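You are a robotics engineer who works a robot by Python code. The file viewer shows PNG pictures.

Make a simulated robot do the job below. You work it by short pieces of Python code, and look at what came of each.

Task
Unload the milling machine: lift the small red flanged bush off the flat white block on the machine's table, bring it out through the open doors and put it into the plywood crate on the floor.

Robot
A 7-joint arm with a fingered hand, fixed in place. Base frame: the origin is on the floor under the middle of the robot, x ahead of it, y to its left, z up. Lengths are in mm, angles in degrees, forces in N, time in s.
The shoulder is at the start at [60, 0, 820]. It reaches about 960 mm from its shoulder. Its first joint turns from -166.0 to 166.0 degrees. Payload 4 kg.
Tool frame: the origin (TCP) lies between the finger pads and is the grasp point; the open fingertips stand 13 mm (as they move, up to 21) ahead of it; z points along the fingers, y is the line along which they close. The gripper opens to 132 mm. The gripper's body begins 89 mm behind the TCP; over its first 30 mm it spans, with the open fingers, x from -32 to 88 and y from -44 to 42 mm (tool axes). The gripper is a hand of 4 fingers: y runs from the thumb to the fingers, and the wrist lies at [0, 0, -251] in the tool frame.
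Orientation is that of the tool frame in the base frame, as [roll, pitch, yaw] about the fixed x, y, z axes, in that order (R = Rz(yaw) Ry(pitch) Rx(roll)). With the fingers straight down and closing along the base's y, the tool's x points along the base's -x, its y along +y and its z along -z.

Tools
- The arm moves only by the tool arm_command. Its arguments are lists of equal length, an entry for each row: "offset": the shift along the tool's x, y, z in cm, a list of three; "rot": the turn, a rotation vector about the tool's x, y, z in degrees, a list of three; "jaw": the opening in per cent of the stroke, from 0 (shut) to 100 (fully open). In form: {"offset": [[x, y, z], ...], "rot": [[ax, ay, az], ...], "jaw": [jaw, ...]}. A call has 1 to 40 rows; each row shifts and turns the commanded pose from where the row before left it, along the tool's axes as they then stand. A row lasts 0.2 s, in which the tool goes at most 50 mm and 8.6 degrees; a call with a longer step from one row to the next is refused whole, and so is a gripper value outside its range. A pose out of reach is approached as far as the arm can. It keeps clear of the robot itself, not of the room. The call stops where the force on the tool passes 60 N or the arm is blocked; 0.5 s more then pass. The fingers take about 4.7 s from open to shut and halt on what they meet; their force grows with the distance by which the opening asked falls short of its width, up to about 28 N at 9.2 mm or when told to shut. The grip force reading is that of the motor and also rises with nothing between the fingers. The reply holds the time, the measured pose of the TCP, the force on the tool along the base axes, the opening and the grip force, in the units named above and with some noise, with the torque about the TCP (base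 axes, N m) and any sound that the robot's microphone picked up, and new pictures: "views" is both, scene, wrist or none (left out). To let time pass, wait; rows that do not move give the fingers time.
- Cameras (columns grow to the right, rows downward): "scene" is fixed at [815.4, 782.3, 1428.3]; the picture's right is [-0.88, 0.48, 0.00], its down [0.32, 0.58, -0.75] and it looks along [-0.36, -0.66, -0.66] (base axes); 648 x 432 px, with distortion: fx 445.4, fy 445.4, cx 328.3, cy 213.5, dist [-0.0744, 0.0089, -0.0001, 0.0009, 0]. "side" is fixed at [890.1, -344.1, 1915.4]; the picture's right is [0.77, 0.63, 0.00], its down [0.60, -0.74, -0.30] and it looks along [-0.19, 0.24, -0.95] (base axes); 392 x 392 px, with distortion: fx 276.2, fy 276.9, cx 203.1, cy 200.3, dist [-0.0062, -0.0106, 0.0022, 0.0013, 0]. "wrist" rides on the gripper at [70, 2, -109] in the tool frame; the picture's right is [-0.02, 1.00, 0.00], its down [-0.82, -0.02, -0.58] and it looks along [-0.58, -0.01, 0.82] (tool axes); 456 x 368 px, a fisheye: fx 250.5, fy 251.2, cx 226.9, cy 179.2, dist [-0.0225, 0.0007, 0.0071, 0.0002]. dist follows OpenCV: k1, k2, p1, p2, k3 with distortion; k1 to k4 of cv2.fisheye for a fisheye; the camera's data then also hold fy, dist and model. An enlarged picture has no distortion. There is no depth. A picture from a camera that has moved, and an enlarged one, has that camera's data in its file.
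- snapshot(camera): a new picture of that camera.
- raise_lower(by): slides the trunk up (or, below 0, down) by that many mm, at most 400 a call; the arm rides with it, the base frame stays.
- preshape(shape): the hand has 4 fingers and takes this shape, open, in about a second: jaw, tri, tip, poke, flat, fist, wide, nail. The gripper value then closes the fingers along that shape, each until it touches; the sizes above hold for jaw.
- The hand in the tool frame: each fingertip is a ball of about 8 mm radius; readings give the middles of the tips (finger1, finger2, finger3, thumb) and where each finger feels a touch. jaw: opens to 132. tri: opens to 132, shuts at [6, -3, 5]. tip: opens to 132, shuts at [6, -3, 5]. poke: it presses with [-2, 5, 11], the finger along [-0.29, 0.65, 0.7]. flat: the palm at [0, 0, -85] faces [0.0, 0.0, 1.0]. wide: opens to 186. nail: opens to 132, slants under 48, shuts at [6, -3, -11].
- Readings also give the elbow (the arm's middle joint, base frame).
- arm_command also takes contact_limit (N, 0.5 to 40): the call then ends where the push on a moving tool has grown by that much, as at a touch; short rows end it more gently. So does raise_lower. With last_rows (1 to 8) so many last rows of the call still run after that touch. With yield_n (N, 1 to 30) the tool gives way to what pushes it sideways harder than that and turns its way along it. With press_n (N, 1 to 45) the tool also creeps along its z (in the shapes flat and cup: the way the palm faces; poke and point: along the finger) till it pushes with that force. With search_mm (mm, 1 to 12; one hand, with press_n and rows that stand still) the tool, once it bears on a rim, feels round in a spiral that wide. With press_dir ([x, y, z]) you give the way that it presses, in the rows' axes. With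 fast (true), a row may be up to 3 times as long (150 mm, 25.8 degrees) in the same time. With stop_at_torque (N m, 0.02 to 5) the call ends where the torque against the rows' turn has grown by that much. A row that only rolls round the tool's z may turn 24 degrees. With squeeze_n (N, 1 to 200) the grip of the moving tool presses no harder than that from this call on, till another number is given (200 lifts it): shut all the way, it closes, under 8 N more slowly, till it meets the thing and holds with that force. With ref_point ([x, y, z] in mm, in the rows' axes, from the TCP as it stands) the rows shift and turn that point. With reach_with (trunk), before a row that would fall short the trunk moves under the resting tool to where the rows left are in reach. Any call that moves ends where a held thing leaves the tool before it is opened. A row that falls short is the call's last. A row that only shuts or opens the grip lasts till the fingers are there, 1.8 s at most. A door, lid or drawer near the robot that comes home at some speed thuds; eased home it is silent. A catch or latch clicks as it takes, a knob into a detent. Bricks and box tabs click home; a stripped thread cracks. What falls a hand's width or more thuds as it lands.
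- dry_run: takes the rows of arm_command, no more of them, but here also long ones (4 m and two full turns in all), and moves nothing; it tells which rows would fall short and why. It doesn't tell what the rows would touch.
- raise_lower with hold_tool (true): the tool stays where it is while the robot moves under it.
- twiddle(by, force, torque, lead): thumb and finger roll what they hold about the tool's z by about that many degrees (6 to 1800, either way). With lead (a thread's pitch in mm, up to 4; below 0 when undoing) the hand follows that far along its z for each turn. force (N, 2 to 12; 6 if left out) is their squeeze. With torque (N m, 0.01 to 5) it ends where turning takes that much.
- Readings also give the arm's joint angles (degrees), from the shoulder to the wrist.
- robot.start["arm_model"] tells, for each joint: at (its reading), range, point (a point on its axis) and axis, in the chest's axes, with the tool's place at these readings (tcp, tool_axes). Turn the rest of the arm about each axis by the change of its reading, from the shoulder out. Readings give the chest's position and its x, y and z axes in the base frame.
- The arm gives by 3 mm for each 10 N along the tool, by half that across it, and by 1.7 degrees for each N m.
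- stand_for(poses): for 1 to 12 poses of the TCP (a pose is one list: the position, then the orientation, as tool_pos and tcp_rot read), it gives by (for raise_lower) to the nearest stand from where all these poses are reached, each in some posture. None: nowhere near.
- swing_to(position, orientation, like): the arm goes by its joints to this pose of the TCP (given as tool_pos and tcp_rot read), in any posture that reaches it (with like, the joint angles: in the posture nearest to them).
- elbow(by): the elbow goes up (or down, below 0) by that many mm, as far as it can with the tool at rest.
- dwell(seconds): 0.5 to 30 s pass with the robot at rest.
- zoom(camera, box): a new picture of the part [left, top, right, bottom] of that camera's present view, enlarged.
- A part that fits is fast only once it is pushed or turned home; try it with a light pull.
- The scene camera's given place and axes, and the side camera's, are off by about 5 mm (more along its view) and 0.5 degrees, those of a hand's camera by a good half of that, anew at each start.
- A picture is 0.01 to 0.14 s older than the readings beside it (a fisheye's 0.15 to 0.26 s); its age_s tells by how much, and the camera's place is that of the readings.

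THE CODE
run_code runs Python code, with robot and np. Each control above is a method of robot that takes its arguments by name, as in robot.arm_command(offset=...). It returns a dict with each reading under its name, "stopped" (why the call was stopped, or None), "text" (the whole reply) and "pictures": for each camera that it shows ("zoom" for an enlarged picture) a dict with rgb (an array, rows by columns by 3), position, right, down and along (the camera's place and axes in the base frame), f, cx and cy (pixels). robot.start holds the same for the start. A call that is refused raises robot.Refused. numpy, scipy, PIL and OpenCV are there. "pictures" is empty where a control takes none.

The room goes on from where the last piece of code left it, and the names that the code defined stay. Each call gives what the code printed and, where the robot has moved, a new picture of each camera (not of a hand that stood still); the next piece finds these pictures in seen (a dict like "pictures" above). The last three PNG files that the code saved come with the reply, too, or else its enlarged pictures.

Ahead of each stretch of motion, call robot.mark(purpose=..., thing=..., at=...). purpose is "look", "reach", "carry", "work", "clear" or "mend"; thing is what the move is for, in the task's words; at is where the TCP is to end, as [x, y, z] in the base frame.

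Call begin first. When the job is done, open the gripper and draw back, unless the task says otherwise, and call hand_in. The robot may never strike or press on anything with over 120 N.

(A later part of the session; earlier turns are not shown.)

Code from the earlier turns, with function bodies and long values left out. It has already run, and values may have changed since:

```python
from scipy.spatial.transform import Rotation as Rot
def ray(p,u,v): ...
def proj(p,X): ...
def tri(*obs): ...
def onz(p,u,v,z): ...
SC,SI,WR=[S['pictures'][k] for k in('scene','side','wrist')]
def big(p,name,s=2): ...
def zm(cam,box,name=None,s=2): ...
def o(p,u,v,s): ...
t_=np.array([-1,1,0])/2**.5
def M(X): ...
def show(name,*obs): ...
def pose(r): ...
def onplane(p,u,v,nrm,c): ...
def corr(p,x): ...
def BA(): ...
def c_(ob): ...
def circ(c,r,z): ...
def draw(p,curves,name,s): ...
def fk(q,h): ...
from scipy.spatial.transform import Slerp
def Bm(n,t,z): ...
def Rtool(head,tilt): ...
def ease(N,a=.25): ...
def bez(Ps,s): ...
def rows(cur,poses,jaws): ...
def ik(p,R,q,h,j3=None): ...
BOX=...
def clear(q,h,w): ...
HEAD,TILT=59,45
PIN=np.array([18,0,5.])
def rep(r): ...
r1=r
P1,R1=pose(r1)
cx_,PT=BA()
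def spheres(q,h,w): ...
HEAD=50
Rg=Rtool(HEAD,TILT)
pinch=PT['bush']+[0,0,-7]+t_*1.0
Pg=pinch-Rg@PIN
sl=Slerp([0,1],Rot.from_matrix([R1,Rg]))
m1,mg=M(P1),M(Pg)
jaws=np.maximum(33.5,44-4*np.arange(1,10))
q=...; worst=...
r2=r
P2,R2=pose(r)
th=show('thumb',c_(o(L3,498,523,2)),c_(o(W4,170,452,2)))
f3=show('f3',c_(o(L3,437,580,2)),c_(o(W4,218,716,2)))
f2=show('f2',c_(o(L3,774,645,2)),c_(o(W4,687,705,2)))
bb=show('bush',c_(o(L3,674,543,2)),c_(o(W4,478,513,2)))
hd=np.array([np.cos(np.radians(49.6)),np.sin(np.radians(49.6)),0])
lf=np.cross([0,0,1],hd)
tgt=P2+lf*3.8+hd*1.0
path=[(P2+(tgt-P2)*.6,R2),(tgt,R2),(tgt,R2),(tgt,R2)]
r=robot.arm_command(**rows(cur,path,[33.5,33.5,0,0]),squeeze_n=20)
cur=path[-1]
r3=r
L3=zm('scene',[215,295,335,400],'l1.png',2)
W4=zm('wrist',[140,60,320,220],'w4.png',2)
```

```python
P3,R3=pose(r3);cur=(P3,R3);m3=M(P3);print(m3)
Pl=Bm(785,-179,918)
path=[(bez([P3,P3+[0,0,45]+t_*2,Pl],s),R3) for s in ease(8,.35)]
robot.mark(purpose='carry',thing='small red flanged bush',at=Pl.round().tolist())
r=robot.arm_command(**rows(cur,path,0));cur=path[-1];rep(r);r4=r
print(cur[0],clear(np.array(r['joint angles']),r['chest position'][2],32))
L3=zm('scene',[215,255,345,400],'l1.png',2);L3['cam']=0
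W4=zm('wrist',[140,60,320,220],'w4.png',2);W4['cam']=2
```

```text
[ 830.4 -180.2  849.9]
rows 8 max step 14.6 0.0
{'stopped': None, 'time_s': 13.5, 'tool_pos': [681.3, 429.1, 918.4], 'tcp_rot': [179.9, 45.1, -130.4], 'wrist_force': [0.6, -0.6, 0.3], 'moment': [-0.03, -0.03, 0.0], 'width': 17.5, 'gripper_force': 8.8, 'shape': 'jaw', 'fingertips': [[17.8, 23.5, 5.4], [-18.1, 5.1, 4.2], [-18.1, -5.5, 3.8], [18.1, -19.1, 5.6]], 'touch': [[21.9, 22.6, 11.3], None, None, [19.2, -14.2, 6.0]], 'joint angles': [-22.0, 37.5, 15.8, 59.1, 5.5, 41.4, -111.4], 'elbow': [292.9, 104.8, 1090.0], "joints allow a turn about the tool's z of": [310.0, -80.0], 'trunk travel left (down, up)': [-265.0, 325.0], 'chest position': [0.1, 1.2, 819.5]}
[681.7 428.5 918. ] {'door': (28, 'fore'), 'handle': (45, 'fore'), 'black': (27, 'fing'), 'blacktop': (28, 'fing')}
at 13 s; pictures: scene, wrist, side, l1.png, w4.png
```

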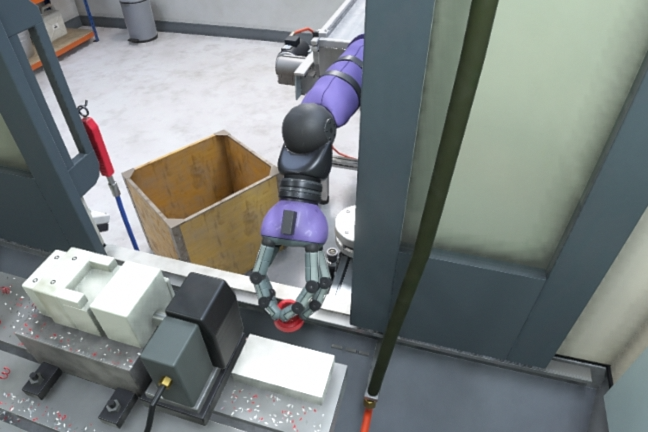

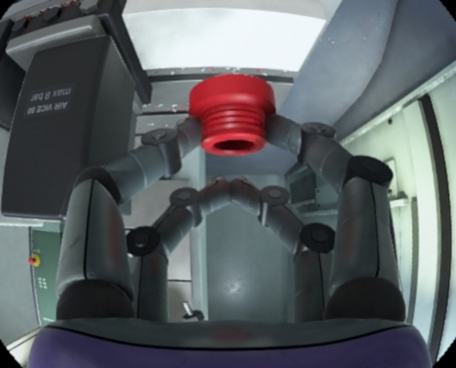

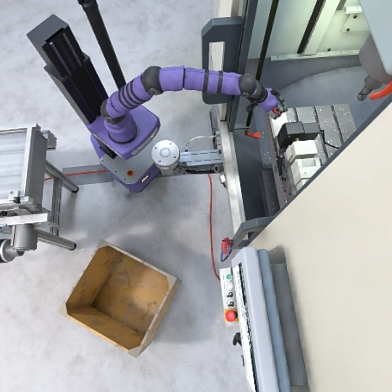

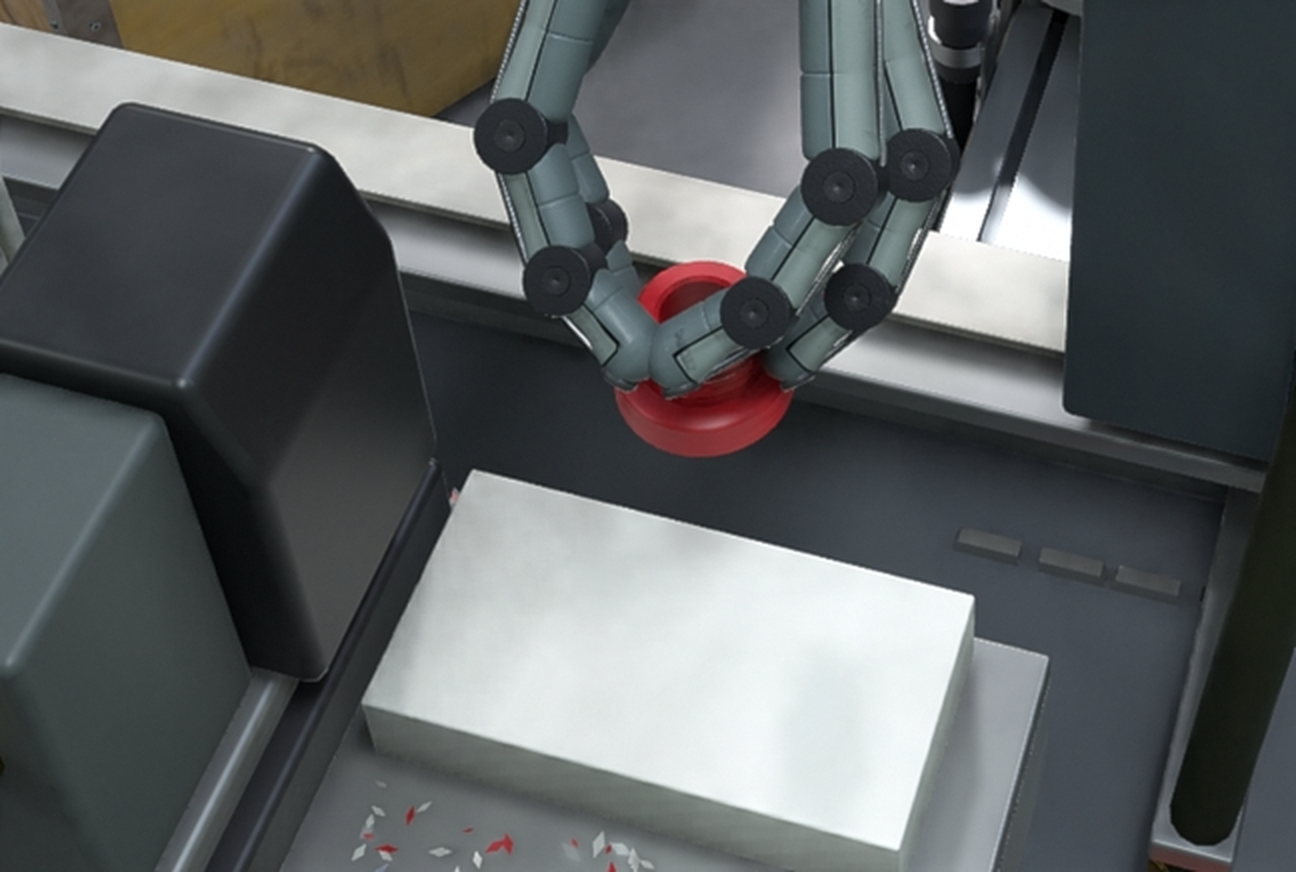

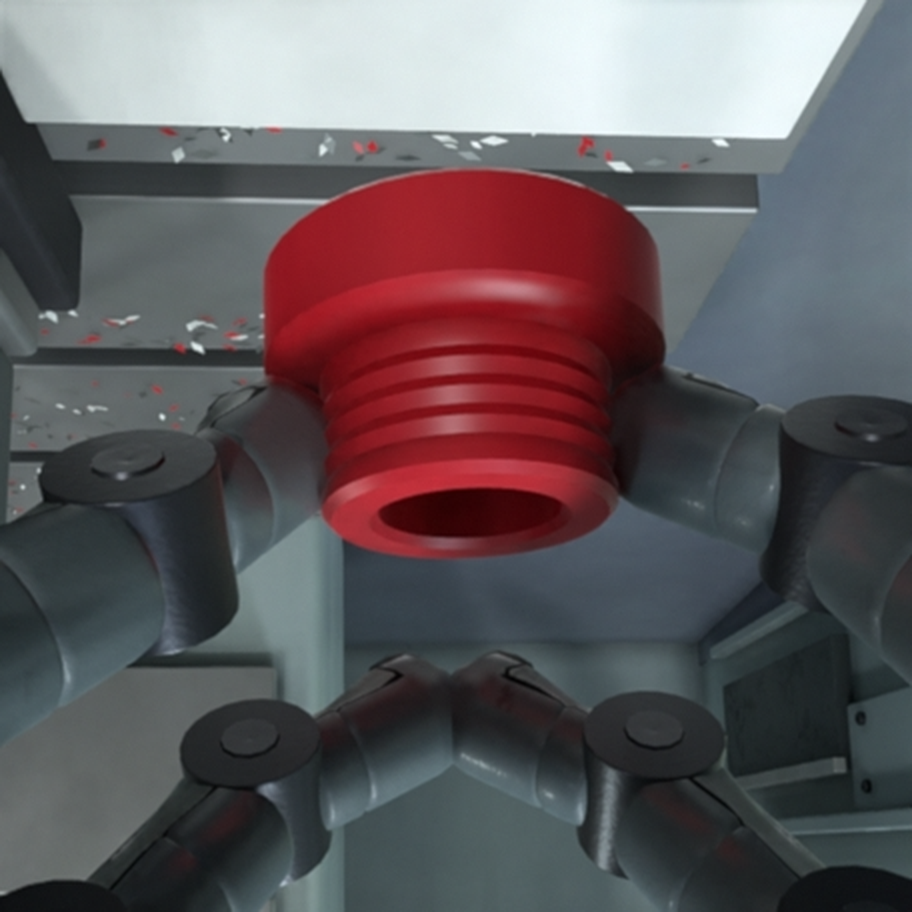

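```python
ca=PT['ca'].copy();cu=PT['cb']-PT['ca'];cu[2]=0;LU=np.linalg.norm(cu);cu/=LU;cv=np.cross(cu,[0,0,1]);LV=(PT['cd']-ca)@cv;ZR=420.
print(cu,cv,LU,LV)
def CR(X): return np.array([(X-ca)@cu,(X-ca)@cv,X[2]])
CB=[([0,0,0],[LU,15,ZR]),([0,0,0],[15,LV,ZR]),([0,LV-15,0],[LU,LV,ZR]),([LU-15,0,0],[LU,LV,ZR])]+[([0,0,ZR-4],[a,68-a,ZR]) for a in(18,26,34,42,50)]
def cclear(q,h,w):
    res={}
    for nm,c,rr in spheres(q,h,w):
        m=CR(c);d=min(np.linalg.norm(np.maximum(0,np.maximum(np.array(lo)-m,m-np.array(hi)))) for lo,hi in CB)-rr
        res[nm]=min(res.get(nm,999),round(d))
    return res
Rc=Rot.from_rotvec(-cu*7,degrees=True).as_matrix()@Rtool(0,8)
print(Rc[:,2]@cu,Rc[:,2]@cv)
qq=np.array([57,85,0,45,0,45,-147.])
for u in(110,130):
  for v in(72,85,100):
    for h in(560,600,650):
      last=None
      for zw in range(480,400,-8):
        W=ca+cu*u+cv*v;W[2]=zw;p=W+Rc[:,2]*251
        q,e=ik(p,Rc,qq,h,10);c=cclear(q,h,46)
        if e>1 or min(c.values())<15: break
        last=(zw,p,q,c)
      print(u,v,h,last)
N1=zm('side',[80,90,200,210],'n1.png',3);N1['cam']=1
```

```text
[1.  0.2 0. ] [ 0.2 -1.   0. ] 468.47179751638953 415.77345787002076
0.1355852017304077 0.15184682026339769
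110 72 560 (448, array([ 453.4, -574. ,  202.3]), array([  61.5,   74.7,    9.9,   54.1,   -7.3,   40.9, -145.1]), {'upper': 220, 'fore': 15, 'wrist': 23, 'palm': 28, 'cam': 17, 'box': 64, 'fing': 23})
110 72 600 (448, array([ 453.4, -574. ,  202.3]), array([  61.2,   79.8,    9.9,   50.3,   -7.6,   39.5, -145.4]), {'upper': 223, 'fore': 15, 'wrist': 23, 'palm': 28, 'cam': 17, 'box': 64, 'fing': 23})
110 72 650 (448, array([ 453.4, -574. ,  202.3]), array([  60.7,   87.3,    9.9,   43.1,   -7.6,   39.3, -146.2]), {'upper': 224, 'fore': 16, 'wrist': 23, 'palm': 28, 'cam': 17, 'box': 64, 'fing': 23})
110 85 560 (440, array([ 456.4, -586.7,  194.3]), array([  61.4,   78.2,    9.9,   47.5,   -6.9,   43.9, -146.1]), {'upper': 202, 'fore': 15, 'wrist': 35, 'palm': 41, 'cam': 17, 'box': 77, 'fing': 36})
110 85 600 (440, array([ 456.4, -586.7,  194.3]), array([  61. ,   83.8,    9.9,   42.7,   -7.1,   43.2, -146.6]), {'upper': 204, 'fore': 15, 'wrist': 35, 'palm': 41, 'cam': 17, 'box': 77, 'fing': 36})
110 85 650 (448, array([ 456.4, -586.7,  202.3]), array([  60.4,   90.9,    9.9,   34.8,   -6.9,   44. , -147.5]), {'upper': 209, 'fore': 21, 'wrist': 35, 'palm': 41, 'cam': 17, 'box': 77, 'fing': 36})
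110 100 560 (440, array([ 459.7, -601.3,  194.3]), array([  61.1,   82. ,   10. ,   38.9,   -6.5,   48.7, -147.3]), {'upper': 185, 'fore': 19, 'wrist': 49, 'palm': 56, 'cam': 17, 'box': 92, 'fing': 51})
110 100 600 (440, array([ 459.7, -601.3,  194.3]), array([  60.6,   88.3,   10. ,   32.4,   -6.4,   48.9, -148. ]), {'upper': 185, 'fore': 19, 'wrist': 49, 'palm': 56, 'cam': 17, 'box': 92, 'fing': 51})
110 100 650 (448, array([ 459.7, -601.3,  202.3]), array([  59.1,  100.4,   10. ,   13.4,   -5.5,   55.5, -149.6]), {'upper': 182, 'fore': 18, 'wrist': 50, 'palm': 56, 'cam': 17, 'box': 92, 'fing': 51})
130 72 560 (456, array([ 472.9, -569.5,  210.3]), array([  59.6,   75.1,    9.9,   51.5,   -7.5,   43. , -143.4]), {'upper': 220, 'fore': 20, 'wrist': 24, 'palm': 28, 'cam': 35, 'box': 64, 'fing': 23})
130 72 600 (448, array([ 472.9, -569.5,  202.3]), array([  59.3,   81.4,    9.9,   46.7,   -7.8,   41.5, -143.8]), {'upper': 218, 'fore': 15, 'wrist': 23, 'palm': 28, 'cam': 35, 'box': 64, 'fing': 23})
130 72 650 (456, array([ 472.9, -569.5,  210.3]), array([  58.8,   87.8,    9.9,   40.2,   -7.8,   41.5, -144.5]), {'upper': 225, 'fore': 21, 'wrist': 24, 'palm': 28, 'cam': 35, 'box': 64, 'fing': 23})
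130 85 560 (448, array([ 475.8, -582.1,  202.3]), array([  59.5,   78.9,    9.9,   44.4,   -7.1,   46.2, -144.5]), {'upper': 201, 'fore': 20, 'wrist': 35, 'palm': 41, 'cam': 37, 'box': 77, 'fing': 36})
130 85 600 (448, array([ 475.8, -582.1,  202.3]), array([  59.1,   84.5,    9.9,   39.5,   -7.3,   45.5, -145. ]), {'upper': 203, 'fore': 20, 'wrist': 35, 'palm': 41, 'cam': 37, 'box': 77, 'fing': 36})
130 85 650 (448, array([ 475.8, -582.1,  202.3]), array([  58.3,   93.7,   10. ,   28.3,   -6.9,   47.4, -146.2]), {'upper': 202, 'fore': 19, 'wrist': 35, 'palm': 41, 'cam': 37, 'box': 77, 'fing': 36})
130 100 560 (440, array([ 479.2, -596.8,  194.3]), array([  59.1,   84.3,   10. ,   33.7,   -6.6,   51.4, -145.9]), {'upper': 178, 'fore': 16, 'wrist': 49, 'palm': 56, 'cam': 37, 'box': 92, 'fing': 51})
130 100 600 (448, array([ 479.2, -596.8,  202.3]), array([  58.6,   89.9,   10. ,   27.2,   -6.5,   52.2, -146.5]), {'upper': 183, 'fore': 22, 'wrist': 50, 'palm': 56, 'cam': 37, 'box': 92, 'fing': 51})
130 100 650 (472, array([ 479.2, -596.8,  226.3]), array([  57.5,   98.5,   10. ,   13.2,   -5.9,   57.5, -147.7]), {'upper': 189, 'fore': 37, 'wrist': 54, 'palm': 56, 'cam': 36, 'box': 92, 'fing': 51})
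at 13 s; pictures: n1.png
```

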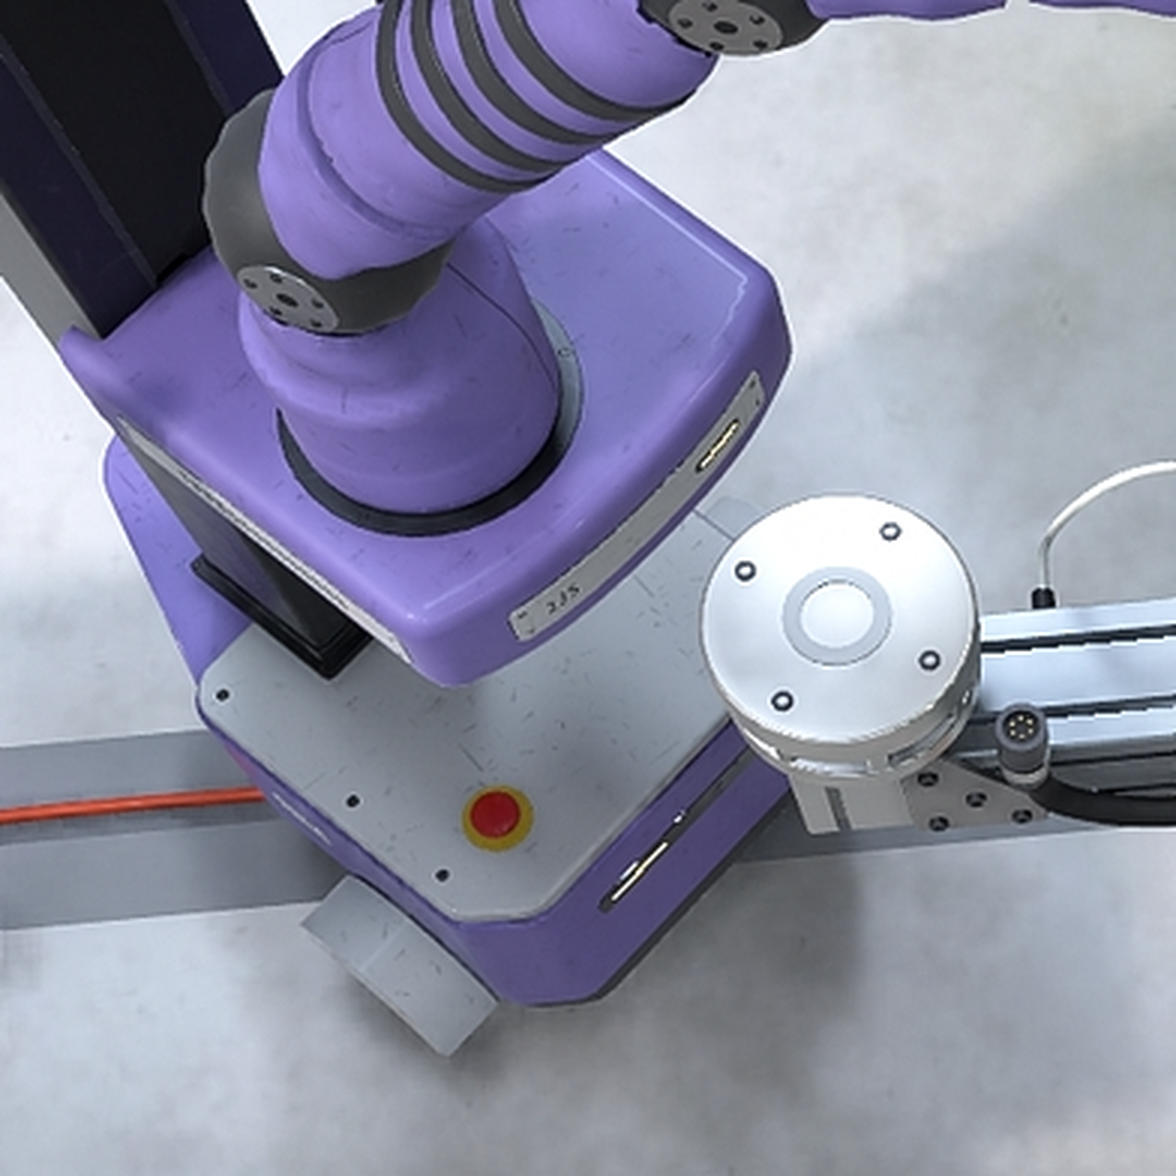

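```python
def arcbez(Ps,ss):
    u=np.linspace(0,1,400);X=np.array([bez(Ps,a) for a in u]);L=np.r_[0,np.cumsum(np.linalg.norm(np.diff(X,axis=0),axis=1))]
    print('length',L[-1]);return [bez(Ps,np.interp(s*L[-1],L,u)) for s in ss]
W=ca+cu*122+cv*86;W[2]=445+240
Pc=W+Rc[:,2]*251;print(Pc,M(Pc))
P4,R4=pose(r4);cur=(P4,R4)
ss=ease(38,.22)
pts=arcbez([P4,Bm(610,-195,945),Bm(430,-470,850),Bm(M(Pc)[0]+10,M(Pc)[1],700),Pc],ss)
sl=Slerp([0,1],Rot.from_matrix([R4,Rc]))
def sm(s): s=np.clip((s-.03)/.92,0,1);return s*s*(3-2*s)
path=[(p,sl(sm(s)).as_matrix()) for p,s in zip(pts,ss)]
q=np.array(r4['joint angles'])
for i,(p,R) in enumerate(path):
    q,e=ik(p,R,q,819.5);print(i,M(p),q,round(e,1),clear(q,819.5,32),min(cclear(q,819.5,32).values()))
print(cclear(q,819.5-240,46),clear(q,819.5-240,46))
print(robot.dry_run(**rows(cur,path,0))['text'])
```

```text
[ 468.3 -584.9  439.3] [ -82.5 -744.7  439.3]
length 1209.6533460265948
0 [ 781.7 -178.7  918.9] [ -21.6   37.1   16.    59.9    5.7   41.  -111.7] 0.0 {'door': (29, 'fore'), 'handle': (47, 'fore'), 'black': (27, 'fing'), 'blacktop': (28, 'fing')} 624
1 [ 771.3 -180.2  920.2] [ -20.5   35.2   16.6   63.1    6.4   39.9 -112.5] 0.0 {'door': (32, 'fore'), 'handle': (49, 'fore'), 'black': (31, 'fing'), 'blacktop': (32, 'fing')} 624
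2 [ 754.7 -184.   921.7] [ -18.4   32.4   17.6   67.8    7.6   38.4 -114. ] 0.0 {'door': (38, 'fore'), 'handle': (55, 'fore'), 'black': (32, 'fing'), 'blacktop': (34, 'fing')} 624
3 [ 732.7 -191.3  922.4] [ -15.3   29.1   19.1   73.3    9.5   36.7 -116.5] 0.0 {'door': (40, 'palm'), 'handle': (64, 'fore'), 'black': (40, 'fing'), 'blacktop': (41, 'fing')} 624
4 [ 706.8 -202.7  921.6] [ -11.2   25.7   20.9   78.9   12.2   35.3 -119.9] 0.0 {'door': (47, 'fing'), 'black': (52, 'fing'), 'blacktop': (56, 'fing')} 624
5 [ 678.3 -218.2  919.1] [  -6.4   22.5   22.7   84.4   15.5   34.5 -124.2] 0.0 {'door': (47, 'fing')} 624
6 [ 648.3 -236.8  914.7] [  -1.2   19.6   24.2   89.2   19.2   34.2 -128.9] 0.0 {'door': (62, 'fing')} 624
7 [ 617.8 -257.6  908.9] [   3.8   17.1   25.1   93.4   23.    34.6 -133.8] 0.0 {} 624
8 [ 587.7 -279.4  901.8] [   8.3   15.    25.2   96.9   26.3   35.5 -138.4] 0.0 {} 624
9 [ 558.  -301.6  893.9] [  12.3   13.4   24.7   99.7   28.8   36.6 -142.3] 0.0 {} 624
10 [ 528.7 -324.   885.3] [  15.7   12.2   23.7  102.    30.5   37.9 -145.5] 0.0 {} 624
11 [ 499.6 -346.4  876.1] [  18.7   11.5   22.3  103.7   31.4   39.1 -148. ] 0.0 {} 624
12 [ 470.7 -368.8  866.3] [  21.4   11.2   20.7  105.    31.6   40.3 -149.9] 0.0 {} 619
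13 [ 441.9 -391.1  855.9] [  23.8   11.3   18.9  105.8   31.1   41.2 -151.3] 0.0 {} 588
14 [ 413.1 -413.2  845. ] [  25.9   11.8   17.1  106.3   30.3   42.  -152.2] 0.0 {} 558
15 [ 384.4 -435.1  833.7] [  27.8   12.7   15.2  106.3   29.    42.6 -152.8] 0.0 {} 528
16 [ 355.7 -456.8  821.8] [  29.6   13.8   13.3  106.    27.5   43.1 -153. ] 0.0 {} 499
17 [ 327.  -478.2  809.4] [  31.1   15.3   11.3  105.4   25.9   43.3 -153.1] 0.0 {} 469
18 [ 298.4 -499.3  796.4] [  32.6   17.1    9.3  104.5   24.3   43.5 -153. ] 0.0 {} 439
19 [ 269.8 -520.1  782.9] [  33.8   19.2    7.3  103.2   22.6   43.5 -152.7] 0.0 {} 410
20 [ 241.2 -540.6  768.7] [  35.    21.6    5.3  101.6   21.1   43.5 -152.5] 0.0 {} 382
21 [ 212.7 -560.6  753.9] [  36.2   24.2    3.4   99.6   19.7   43.4 -152.2] 0.0 {} 354
22 [ 184.3 -580.3  738.4] [  37.3   27.1    1.6   97.4   18.4   43.3 -152. ] 0.0 {} 328
23 [ 156.1 -599.6  722. ] [  38.5   30.2   -0.2   94.8   17.4   43.2 -151.8] 0.0 {} 302
24 [ 128.1 -618.3  704.8] [  39.7   33.6   -1.7   91.9   16.5   43.2 -151.7] 0.0 {} 277
25 [ 100.4 -636.5  686.5] [  41.    37.2   -3.1   88.6   15.9   43.2 -151.7] 0.0 {} 254
26 [  73.1 -654.1  667. ] [  42.4   41.    -4.3   84.9   15.4   43.2 -151.8] 0.0 {} 232
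27 [  46.3 -671.   646.2] [  44.    45.2   -5.3   80.9   15.1   43.4 -151.9] 0.0 {} 210
28 [  20.4 -687.   623.7] [  45.5   49.5   -6.1   76.4   14.8   43.6 -152.1] 0.0 {} 185
29 [  -4.4 -701.9  599.3] [  47.2   54.2   -6.6   71.5   14.7   44.  -152.4] 0.0 {} 161
30 [ -27.3 -715.3  573. ] [  48.9   59.1   -7.    66.3   14.7   44.4 -152.8] 0.0 {} 137
31 [ -47.  -726.5  545.5] [  50.5   64.1   -7.1   60.9   14.7   44.9 -153.3] 0.0 {} 117
32 [ -62.2 -734.9  518.1] [  51.9   68.8   -7.1   55.7   14.7   45.4 -153.8] 0.0 {} 100
33 [ -72.7 -740.3  492.3] [  53.    73.1   -7.    51.1   14.8   45.7 -154.2] 0.0 {} 87
34 [ -78.7 -743.3  470.2] [  53.6   76.7   -6.9   47.4   14.8   45.8 -154.5] 0.0 {} 75
35 [ -81.4 -744.4  453.3] [  54.    79.2   -6.8   44.9   14.8   45.7 -154.5] 0.0 {} 67
36 [ -82.3 -744.7  442.8] [  54.1   80.7   -6.8   43.5   14.9   45.6 -154.5] 0.0 {} 63
37 [ -82.5 -744.7  439.3] [  54.2   81.2   -6.8   43.1   14.9   45.5 -154.5] 0.0 {} 61
{'upper': 209, 'fore': 18, 'wrist': 36, 'palm': 42, 'cam': 29, 'box': 78, 'fing': 37} {}
rows 38 max step 37.9 3.2
every row is in reach
fingertips at the last pose, as now bent (base frame): [[453.0, -564.0, 430.0], [488.0, -582.0, 439.0], [488.0, -593.0, 440.0], [453.0, -606.0, 435.0]]
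at 13 s; pictures: scene, wrist, side
```

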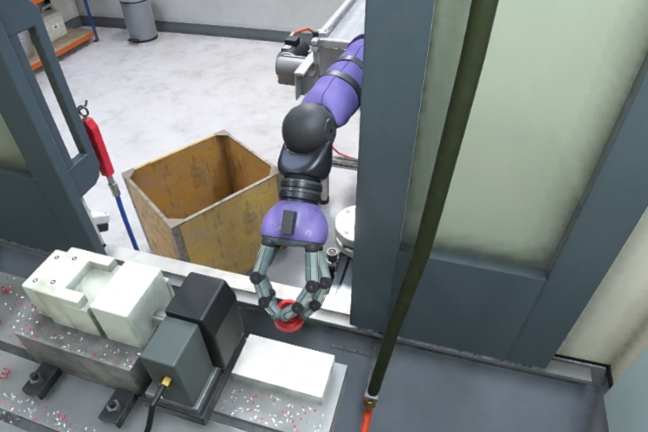

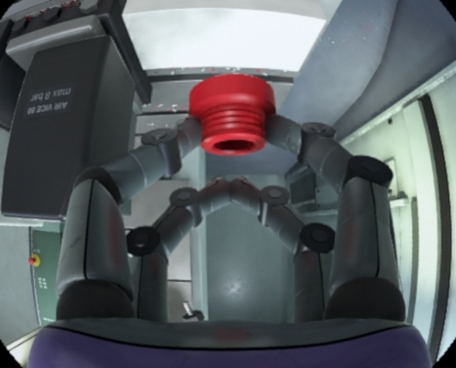

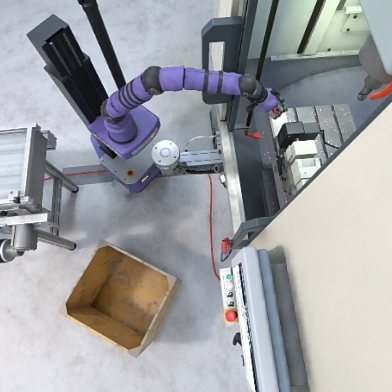

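```python
mm=[M(onz(*c_(o(SI,110,748,3)),z)) for z in(600,650,700,750)];print(mm)
assert max(m[0] for m in mm)<-255
robot.mark(purpose='carry',thing='small red flanged bush',at=(Pc-[0,0,240]).round().tolist())
r=robot.arm_command(**rows(cur,path,0));cur=path[-1];rep(r);r5=r
q5=np.array(r['joint angles']);h5=r['chest position'][2]
print(fk(q5,h5)[0]-r['tool_pos'])
for d in(60,120,180,220,240,250): print(d,cclear(q5,h5-d,46))
L5=zm('scene',[110,40,340,260],'l5.png',2);L5['cam']=0
L6=zm('side',[30,170,190,330],'l6.png',3);L6['cam']=1
W5=robot.snapshot(camera='wrist')['pictures']['wrist'];W5['cam']=2;big(W5,'w5.png',3)
```

```text
[array([-393.8, -614.6,  600. ]), array([-364.1, -624.3,  650. ]), array([-334.4, -634.1,  700. ]), array([-304.6, -643.9,  750. ])]
rows 38 max step 37.9 3.2
{'stopped': None, 'time_s': 21.3, 'tool_pos': [470.6, -586.8, 440.1], 'tcp_rot': [-173.3, 9.5, -178.6], 'wrist_force': [0.6, -0.2, 0.1], 'moment': [0.01, 0.01, -0.03], 'width': 17.4, 'gripper_force': 8.9, 'shape': 'jaw', 'fingertips': [[17.8, 23.5, 5.4], [-18.0, 6.8, 4.1], [-18.1, -5.5, 3.8], [17.6, -19.9, 4.8]], 'touch': [[21.9, 22.0, 11.6], None, None, [17.4, -14.4, 6.0]], 'joint angles': [54.7, 82.0, -5.8, 40.8, 13.5, 47.0, -154.1], 'elbow': [272.5, -305.7, 835.7], "joints allow a turn about the tool's z of": [340.0, -20.0], 'trunk travel left (down, up)': [-265.0, 325.0], 'chest position': [0.2, 1.1, 819.1]}
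[-0.5 -1.2  1.1]
60 {'upper': 348, 'fore': 177, 'wrist': 96, 'palm': 70, 'cam': 57, 'box': 116, 'fing': 40}
120 {'upper': 296, 'fore': 121, 'wrist': 61, 'palm': 48, 'cam': 29, 'box': 86, 'fing': 40}
180 {'upper': 248, 'fore': 70, 'wrist': 49, 'palm': 46, 'cam': 29, 'box': 82, 'fing': 40}
220 {'upper': 218, 'fore': 37, 'wrist': 43, 'palm': 46, 'cam': 29, 'box': 82, 'fing': 40}
240 {'upper': 205, 'fore': 21, 'wrist': 40, 'palm': 46, 'cam': 29, 'box': 82, 'fing': 40}
250 {'upper': 198, 'fore': 12, 'wrist': 39, 'palm': 46, 'cam': 29, 'box': 82, 'fing': 40}
at 21 s; pictures: scene, wrist, side, l5.png, l6.png, w5.png
```

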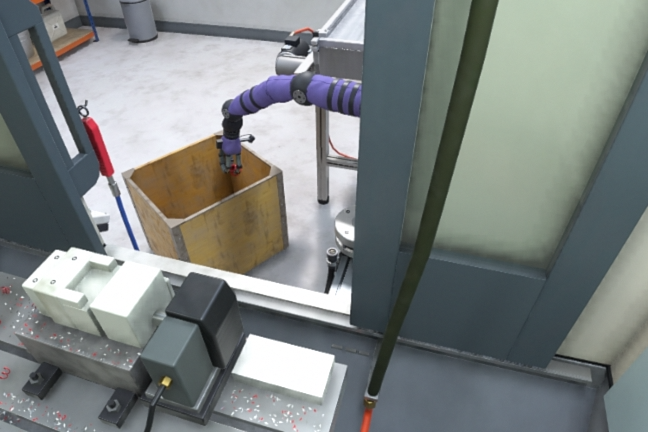

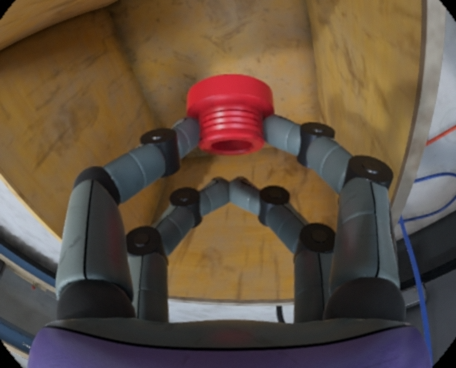

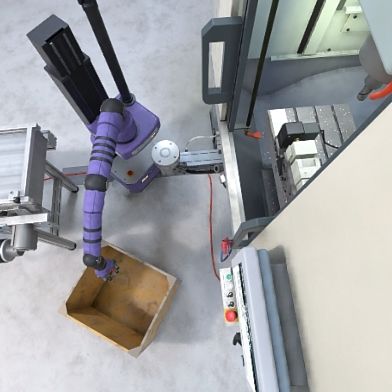

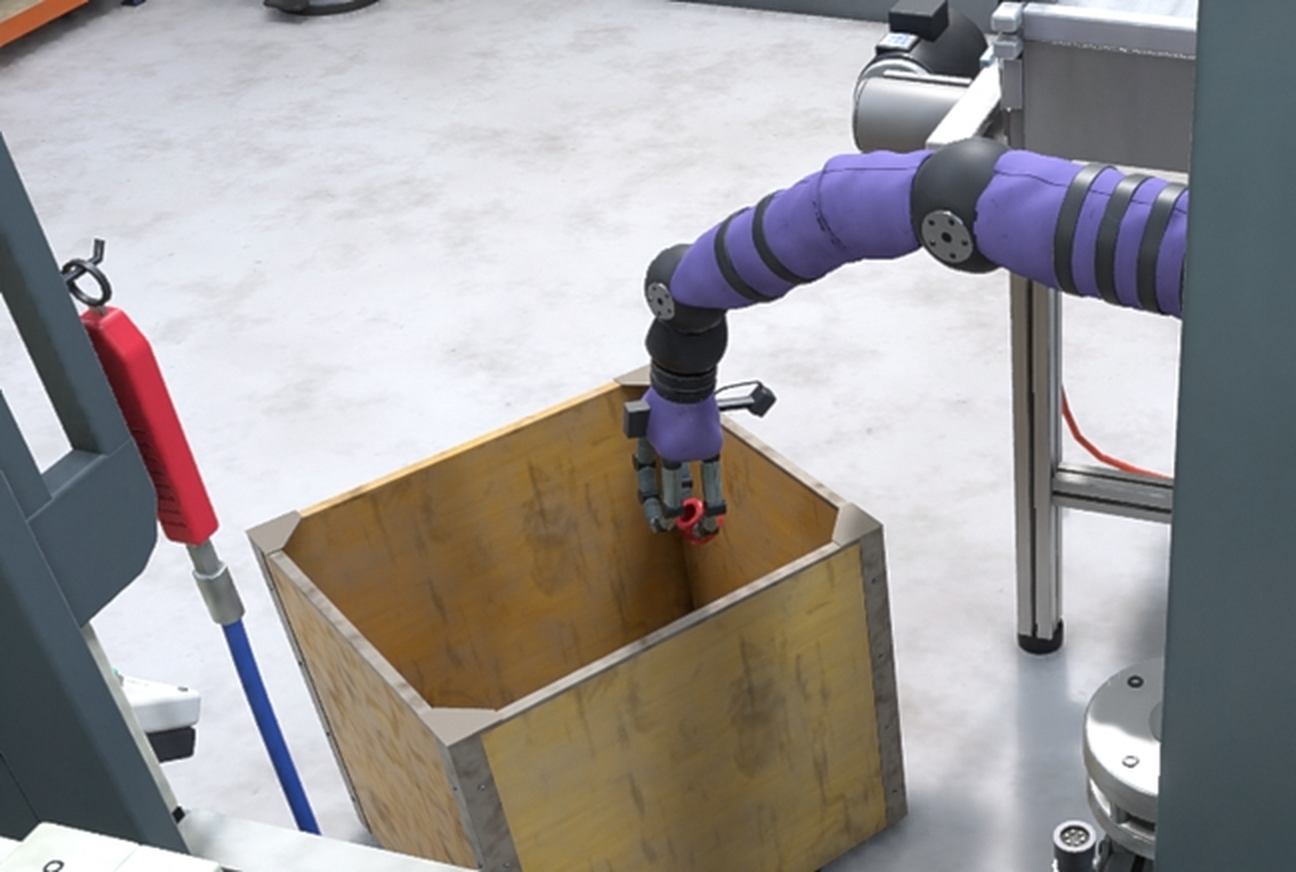

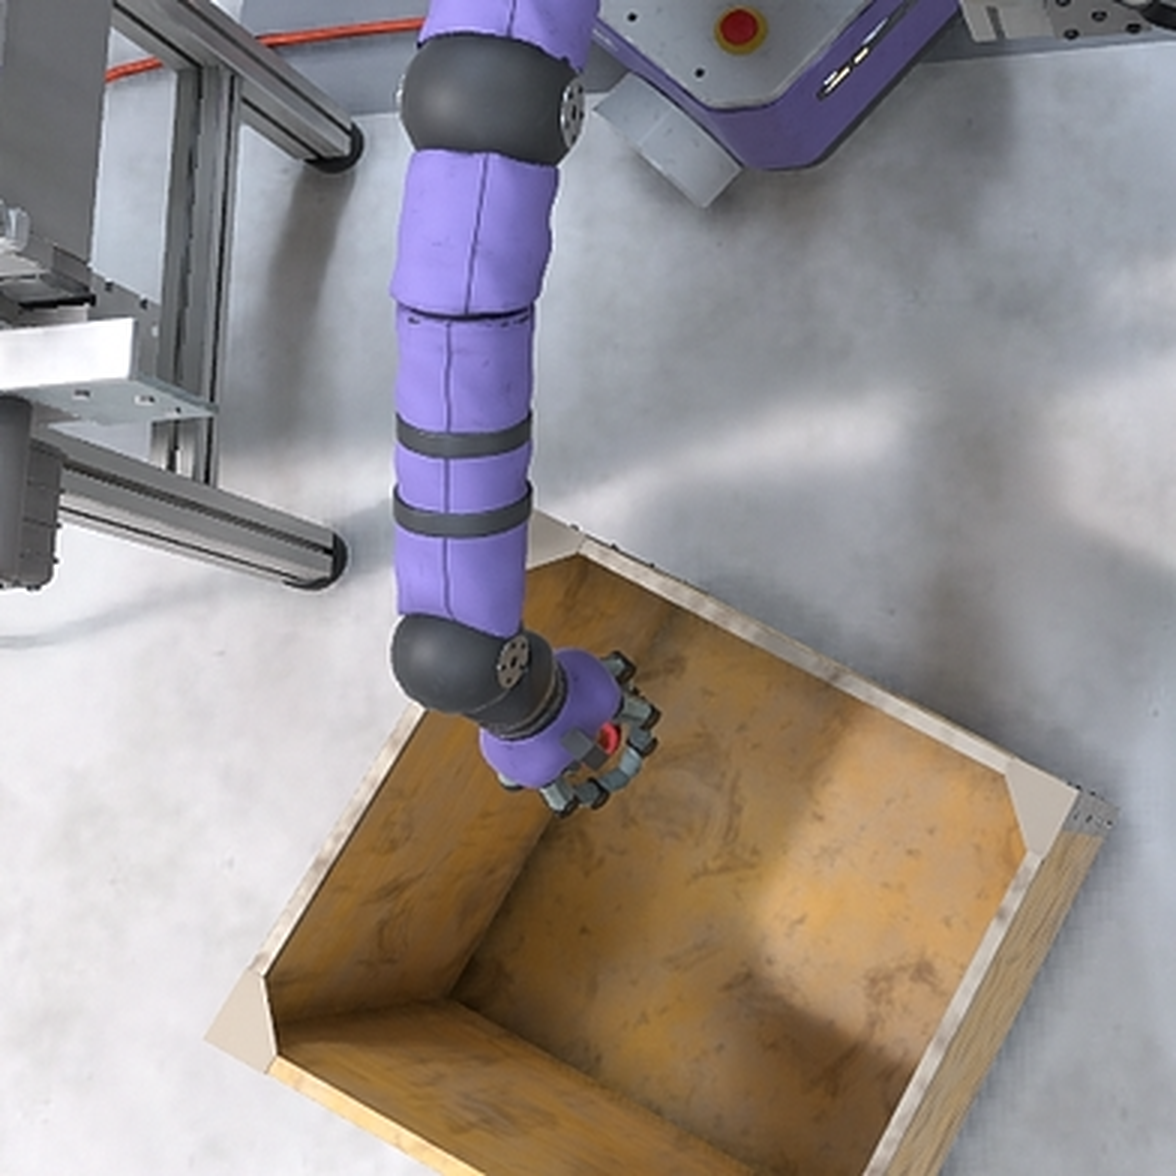

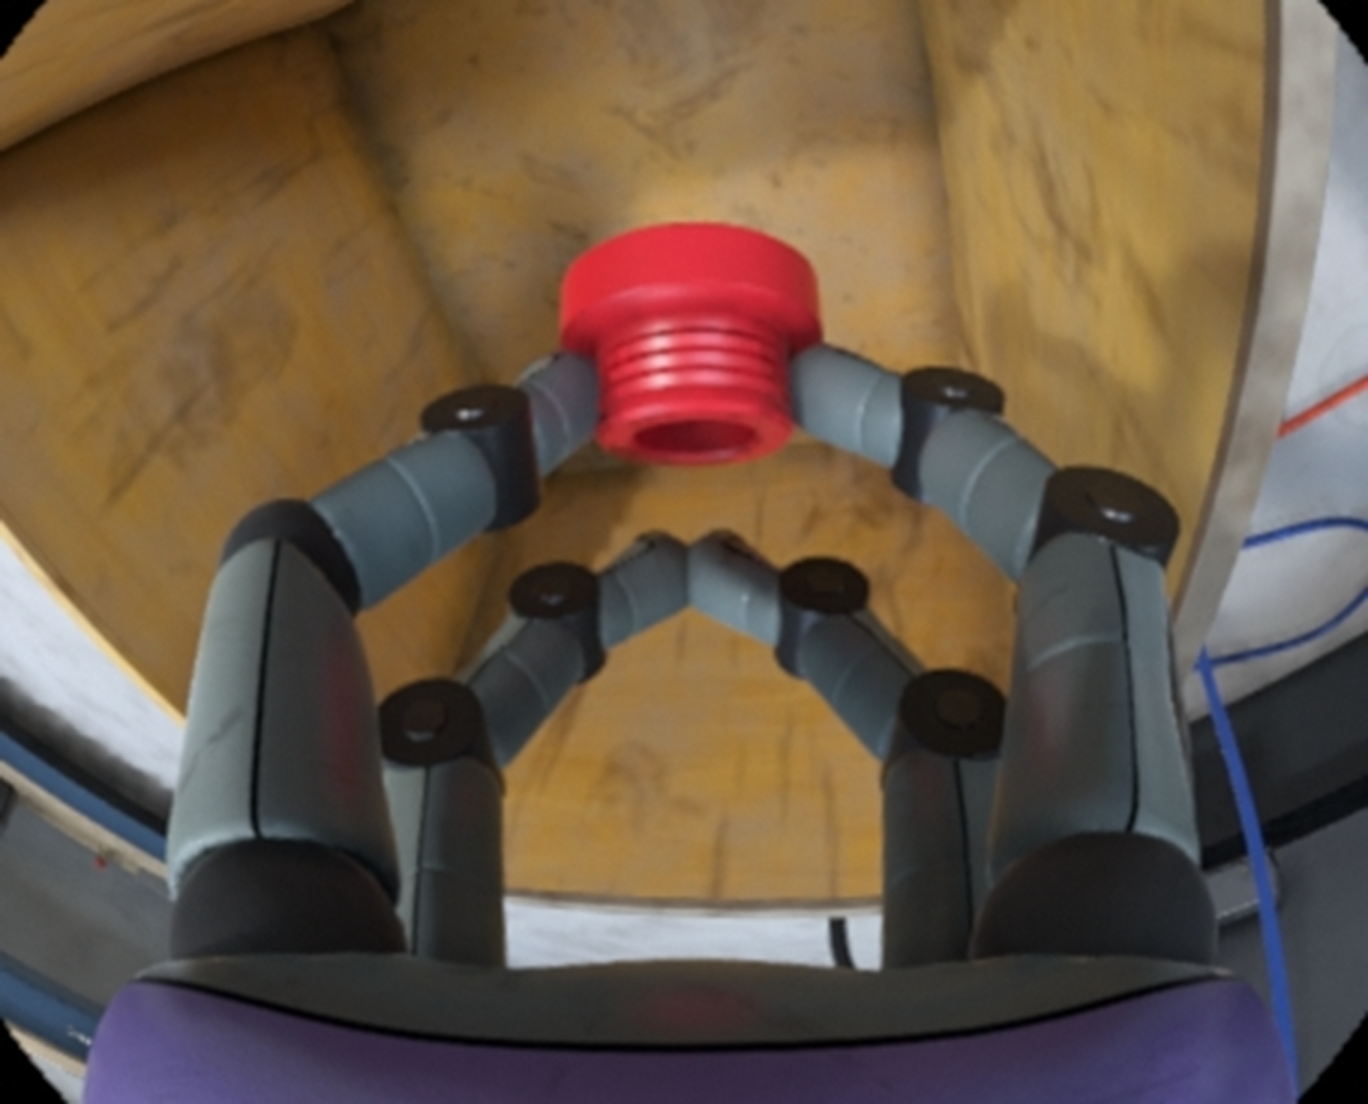

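```python
def seg(a,b): return np.linspace(a,b,30)
def CW(u,v,z): X=ca+cu*u+cv*v;X[2]=z;return X
def rect(m,z): 
    c=[CW(m,m,z),CW(LU-m,m,z),CW(LU-m,LV-m,z),CW(m,LV-m,z)];return [seg(c[i],c[(i+1)%4]) for i in range(4)]
draw(corr(W5,cx_),rect(0,417)+rect(15,417)+rect(15,15),'w5.png',3)
L5c=corr(L5,cx_)
cs=[]
a=np.linspace(0,2*np.pi,40)[:,None]
for nm,c,rr in spheres(q5,h5,32)[::1]:
    if nm in('fore','cam'): cs.append(c+rr*(np.cos(a)*L5c['right']+np.sin(a)*L5c['down']))
draw(L5c,cs[3::3]+[cs[-1]]+rect(0,417),'l5.png',2)
```

```text
at 21 s; pictures: w5.png, l5.png
```

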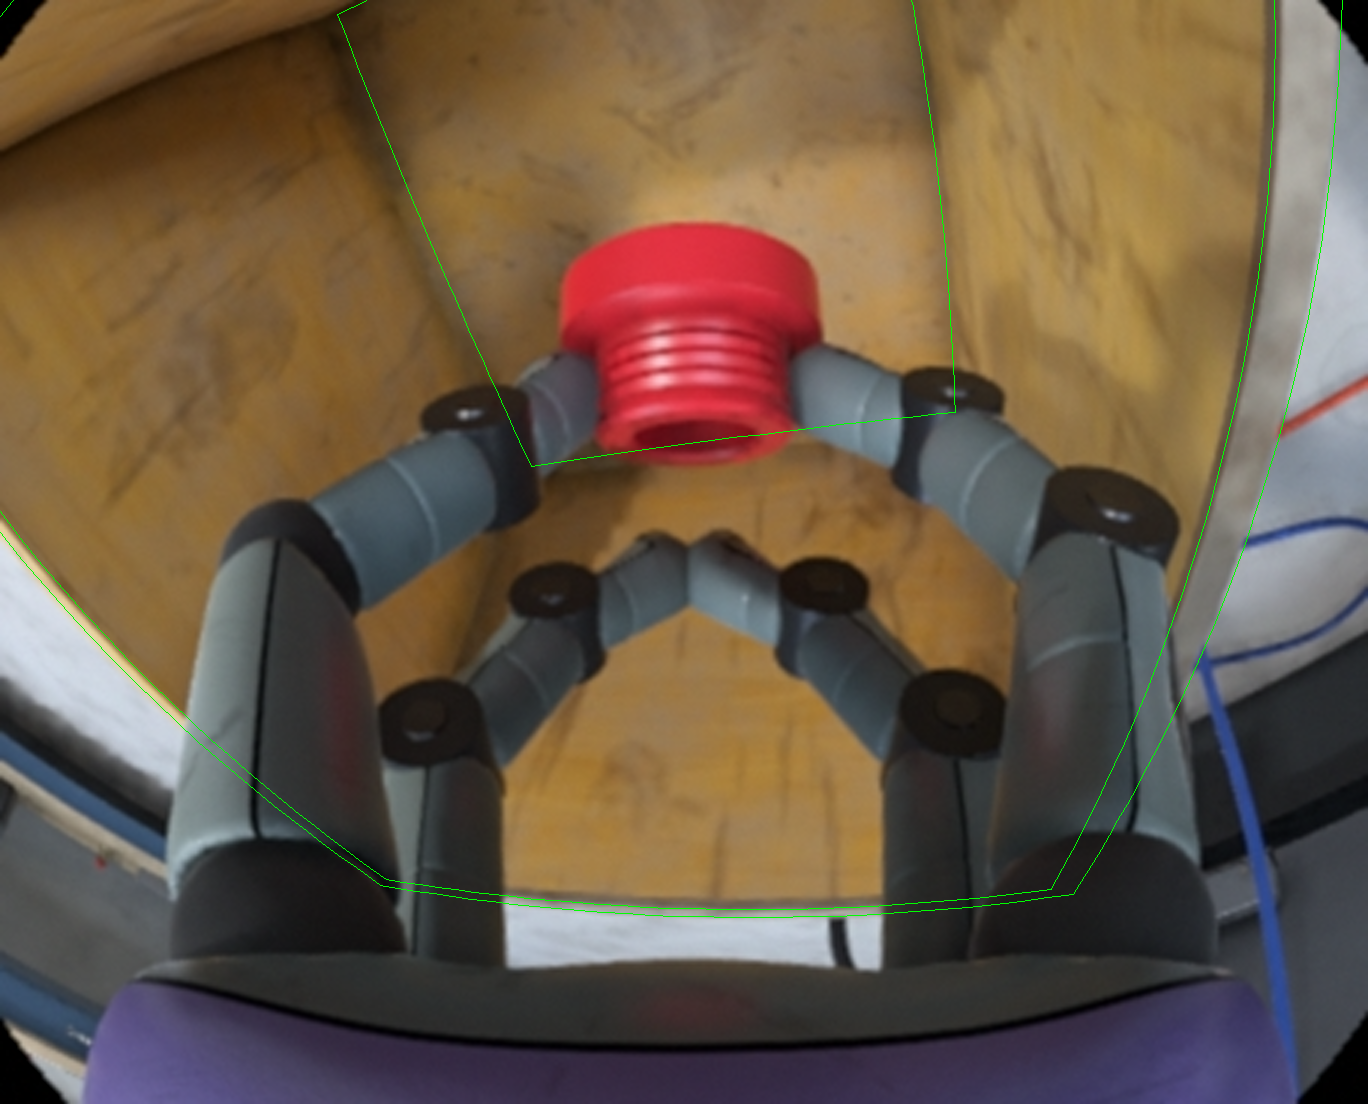

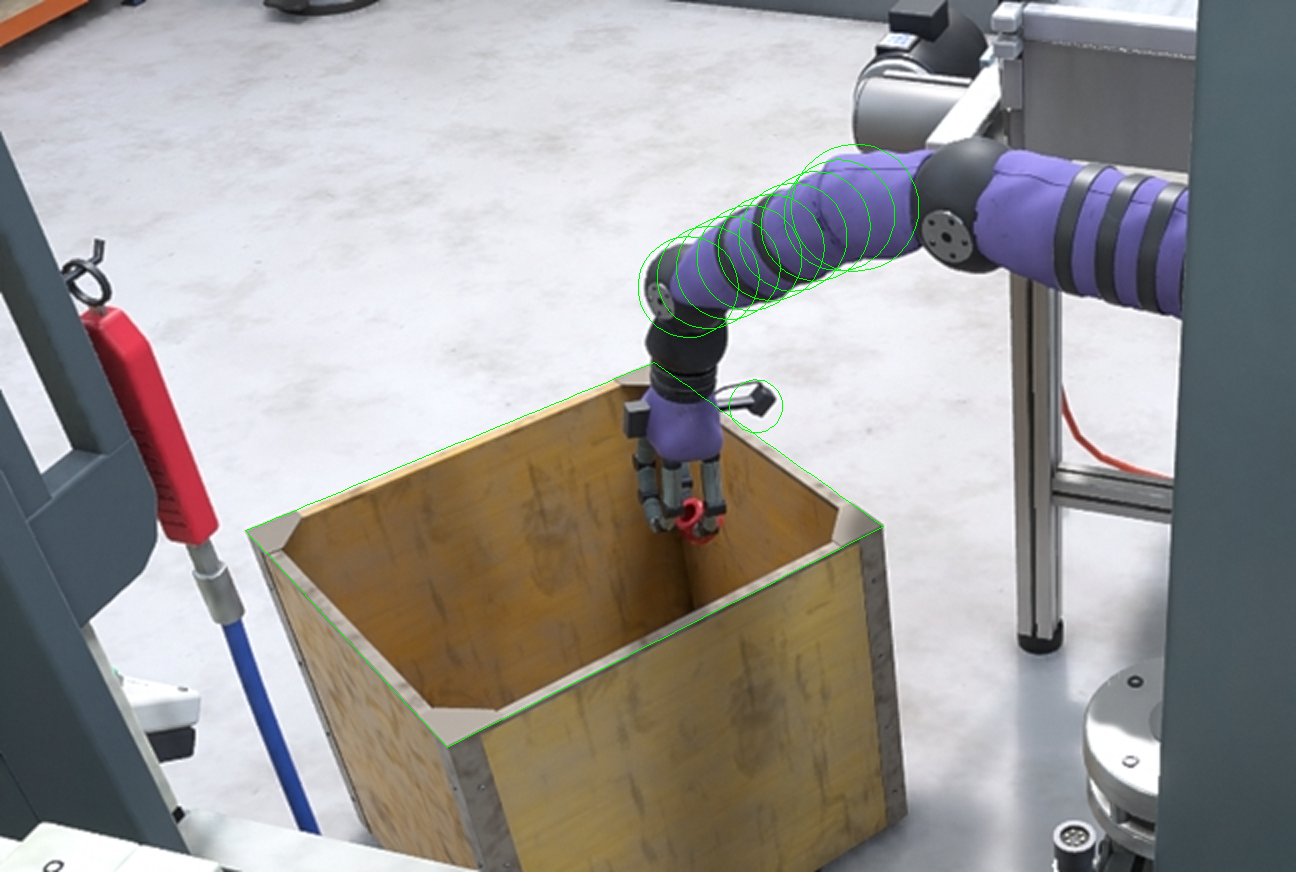

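```python
robot.mark(purpose='carry',thing='small red flanged bush',at=[471,-587,190])
r=robot.raise_lower(by=-250);rep(r);r6=r
q6=np.array(r['joint angles']);h6=r['chest position'][2];print(cclear(q6,h6,46))
L7=zm('scene',[190,110,330,230],'l7.png',2);L7['cam']=0
W6=robot.snapshot(camera='wrist')['pictures']['wrist'];W6['cam']=2
draw(corr(W6,cx_),rect(15,15)+rect(15,45),'w6.png',3)
```

```text
{'stopped': 'the held thing left the tool; the commanded pose is now the measured one', 'time_s': 23.7, 'tool_pos': [470.1, -585.6, 303.4], 'tcp_rot': [-173.3, 9.5, -178.5], 'wrist_force': [0.2, 0.0, -1.2], 'moment': [-0.03, -0.03, 0.03], 'width': 5.8, 'gripper_force': 11.1, 'shape': 'jaw', 'fingertips': [[17.9, 7.4, 0.9], [-18.6, 5.6, 5.3], [-17.8, -4.6, 5.1], [18.1, -6.7, 1.4]], 'joint angles': [53.9, 82.4, -8.1, 41.0, 16.5, 46.8, -155.3], 'elbow': [277.4, -301.2, 699.8], 'trunk travel left (down, up)': [-134.0, 456.0], 'chest position': [-0.4, -0.2, 686.5], 'heard': 'thud'}
{'upper': 285, 'fore': 106, 'wrist': 55, 'palm': 44, 'cam': 29, 'box': 81, 'fing': 39}
at 24 s; pictures: scene, wrist, side, l7.png, w6.png
```

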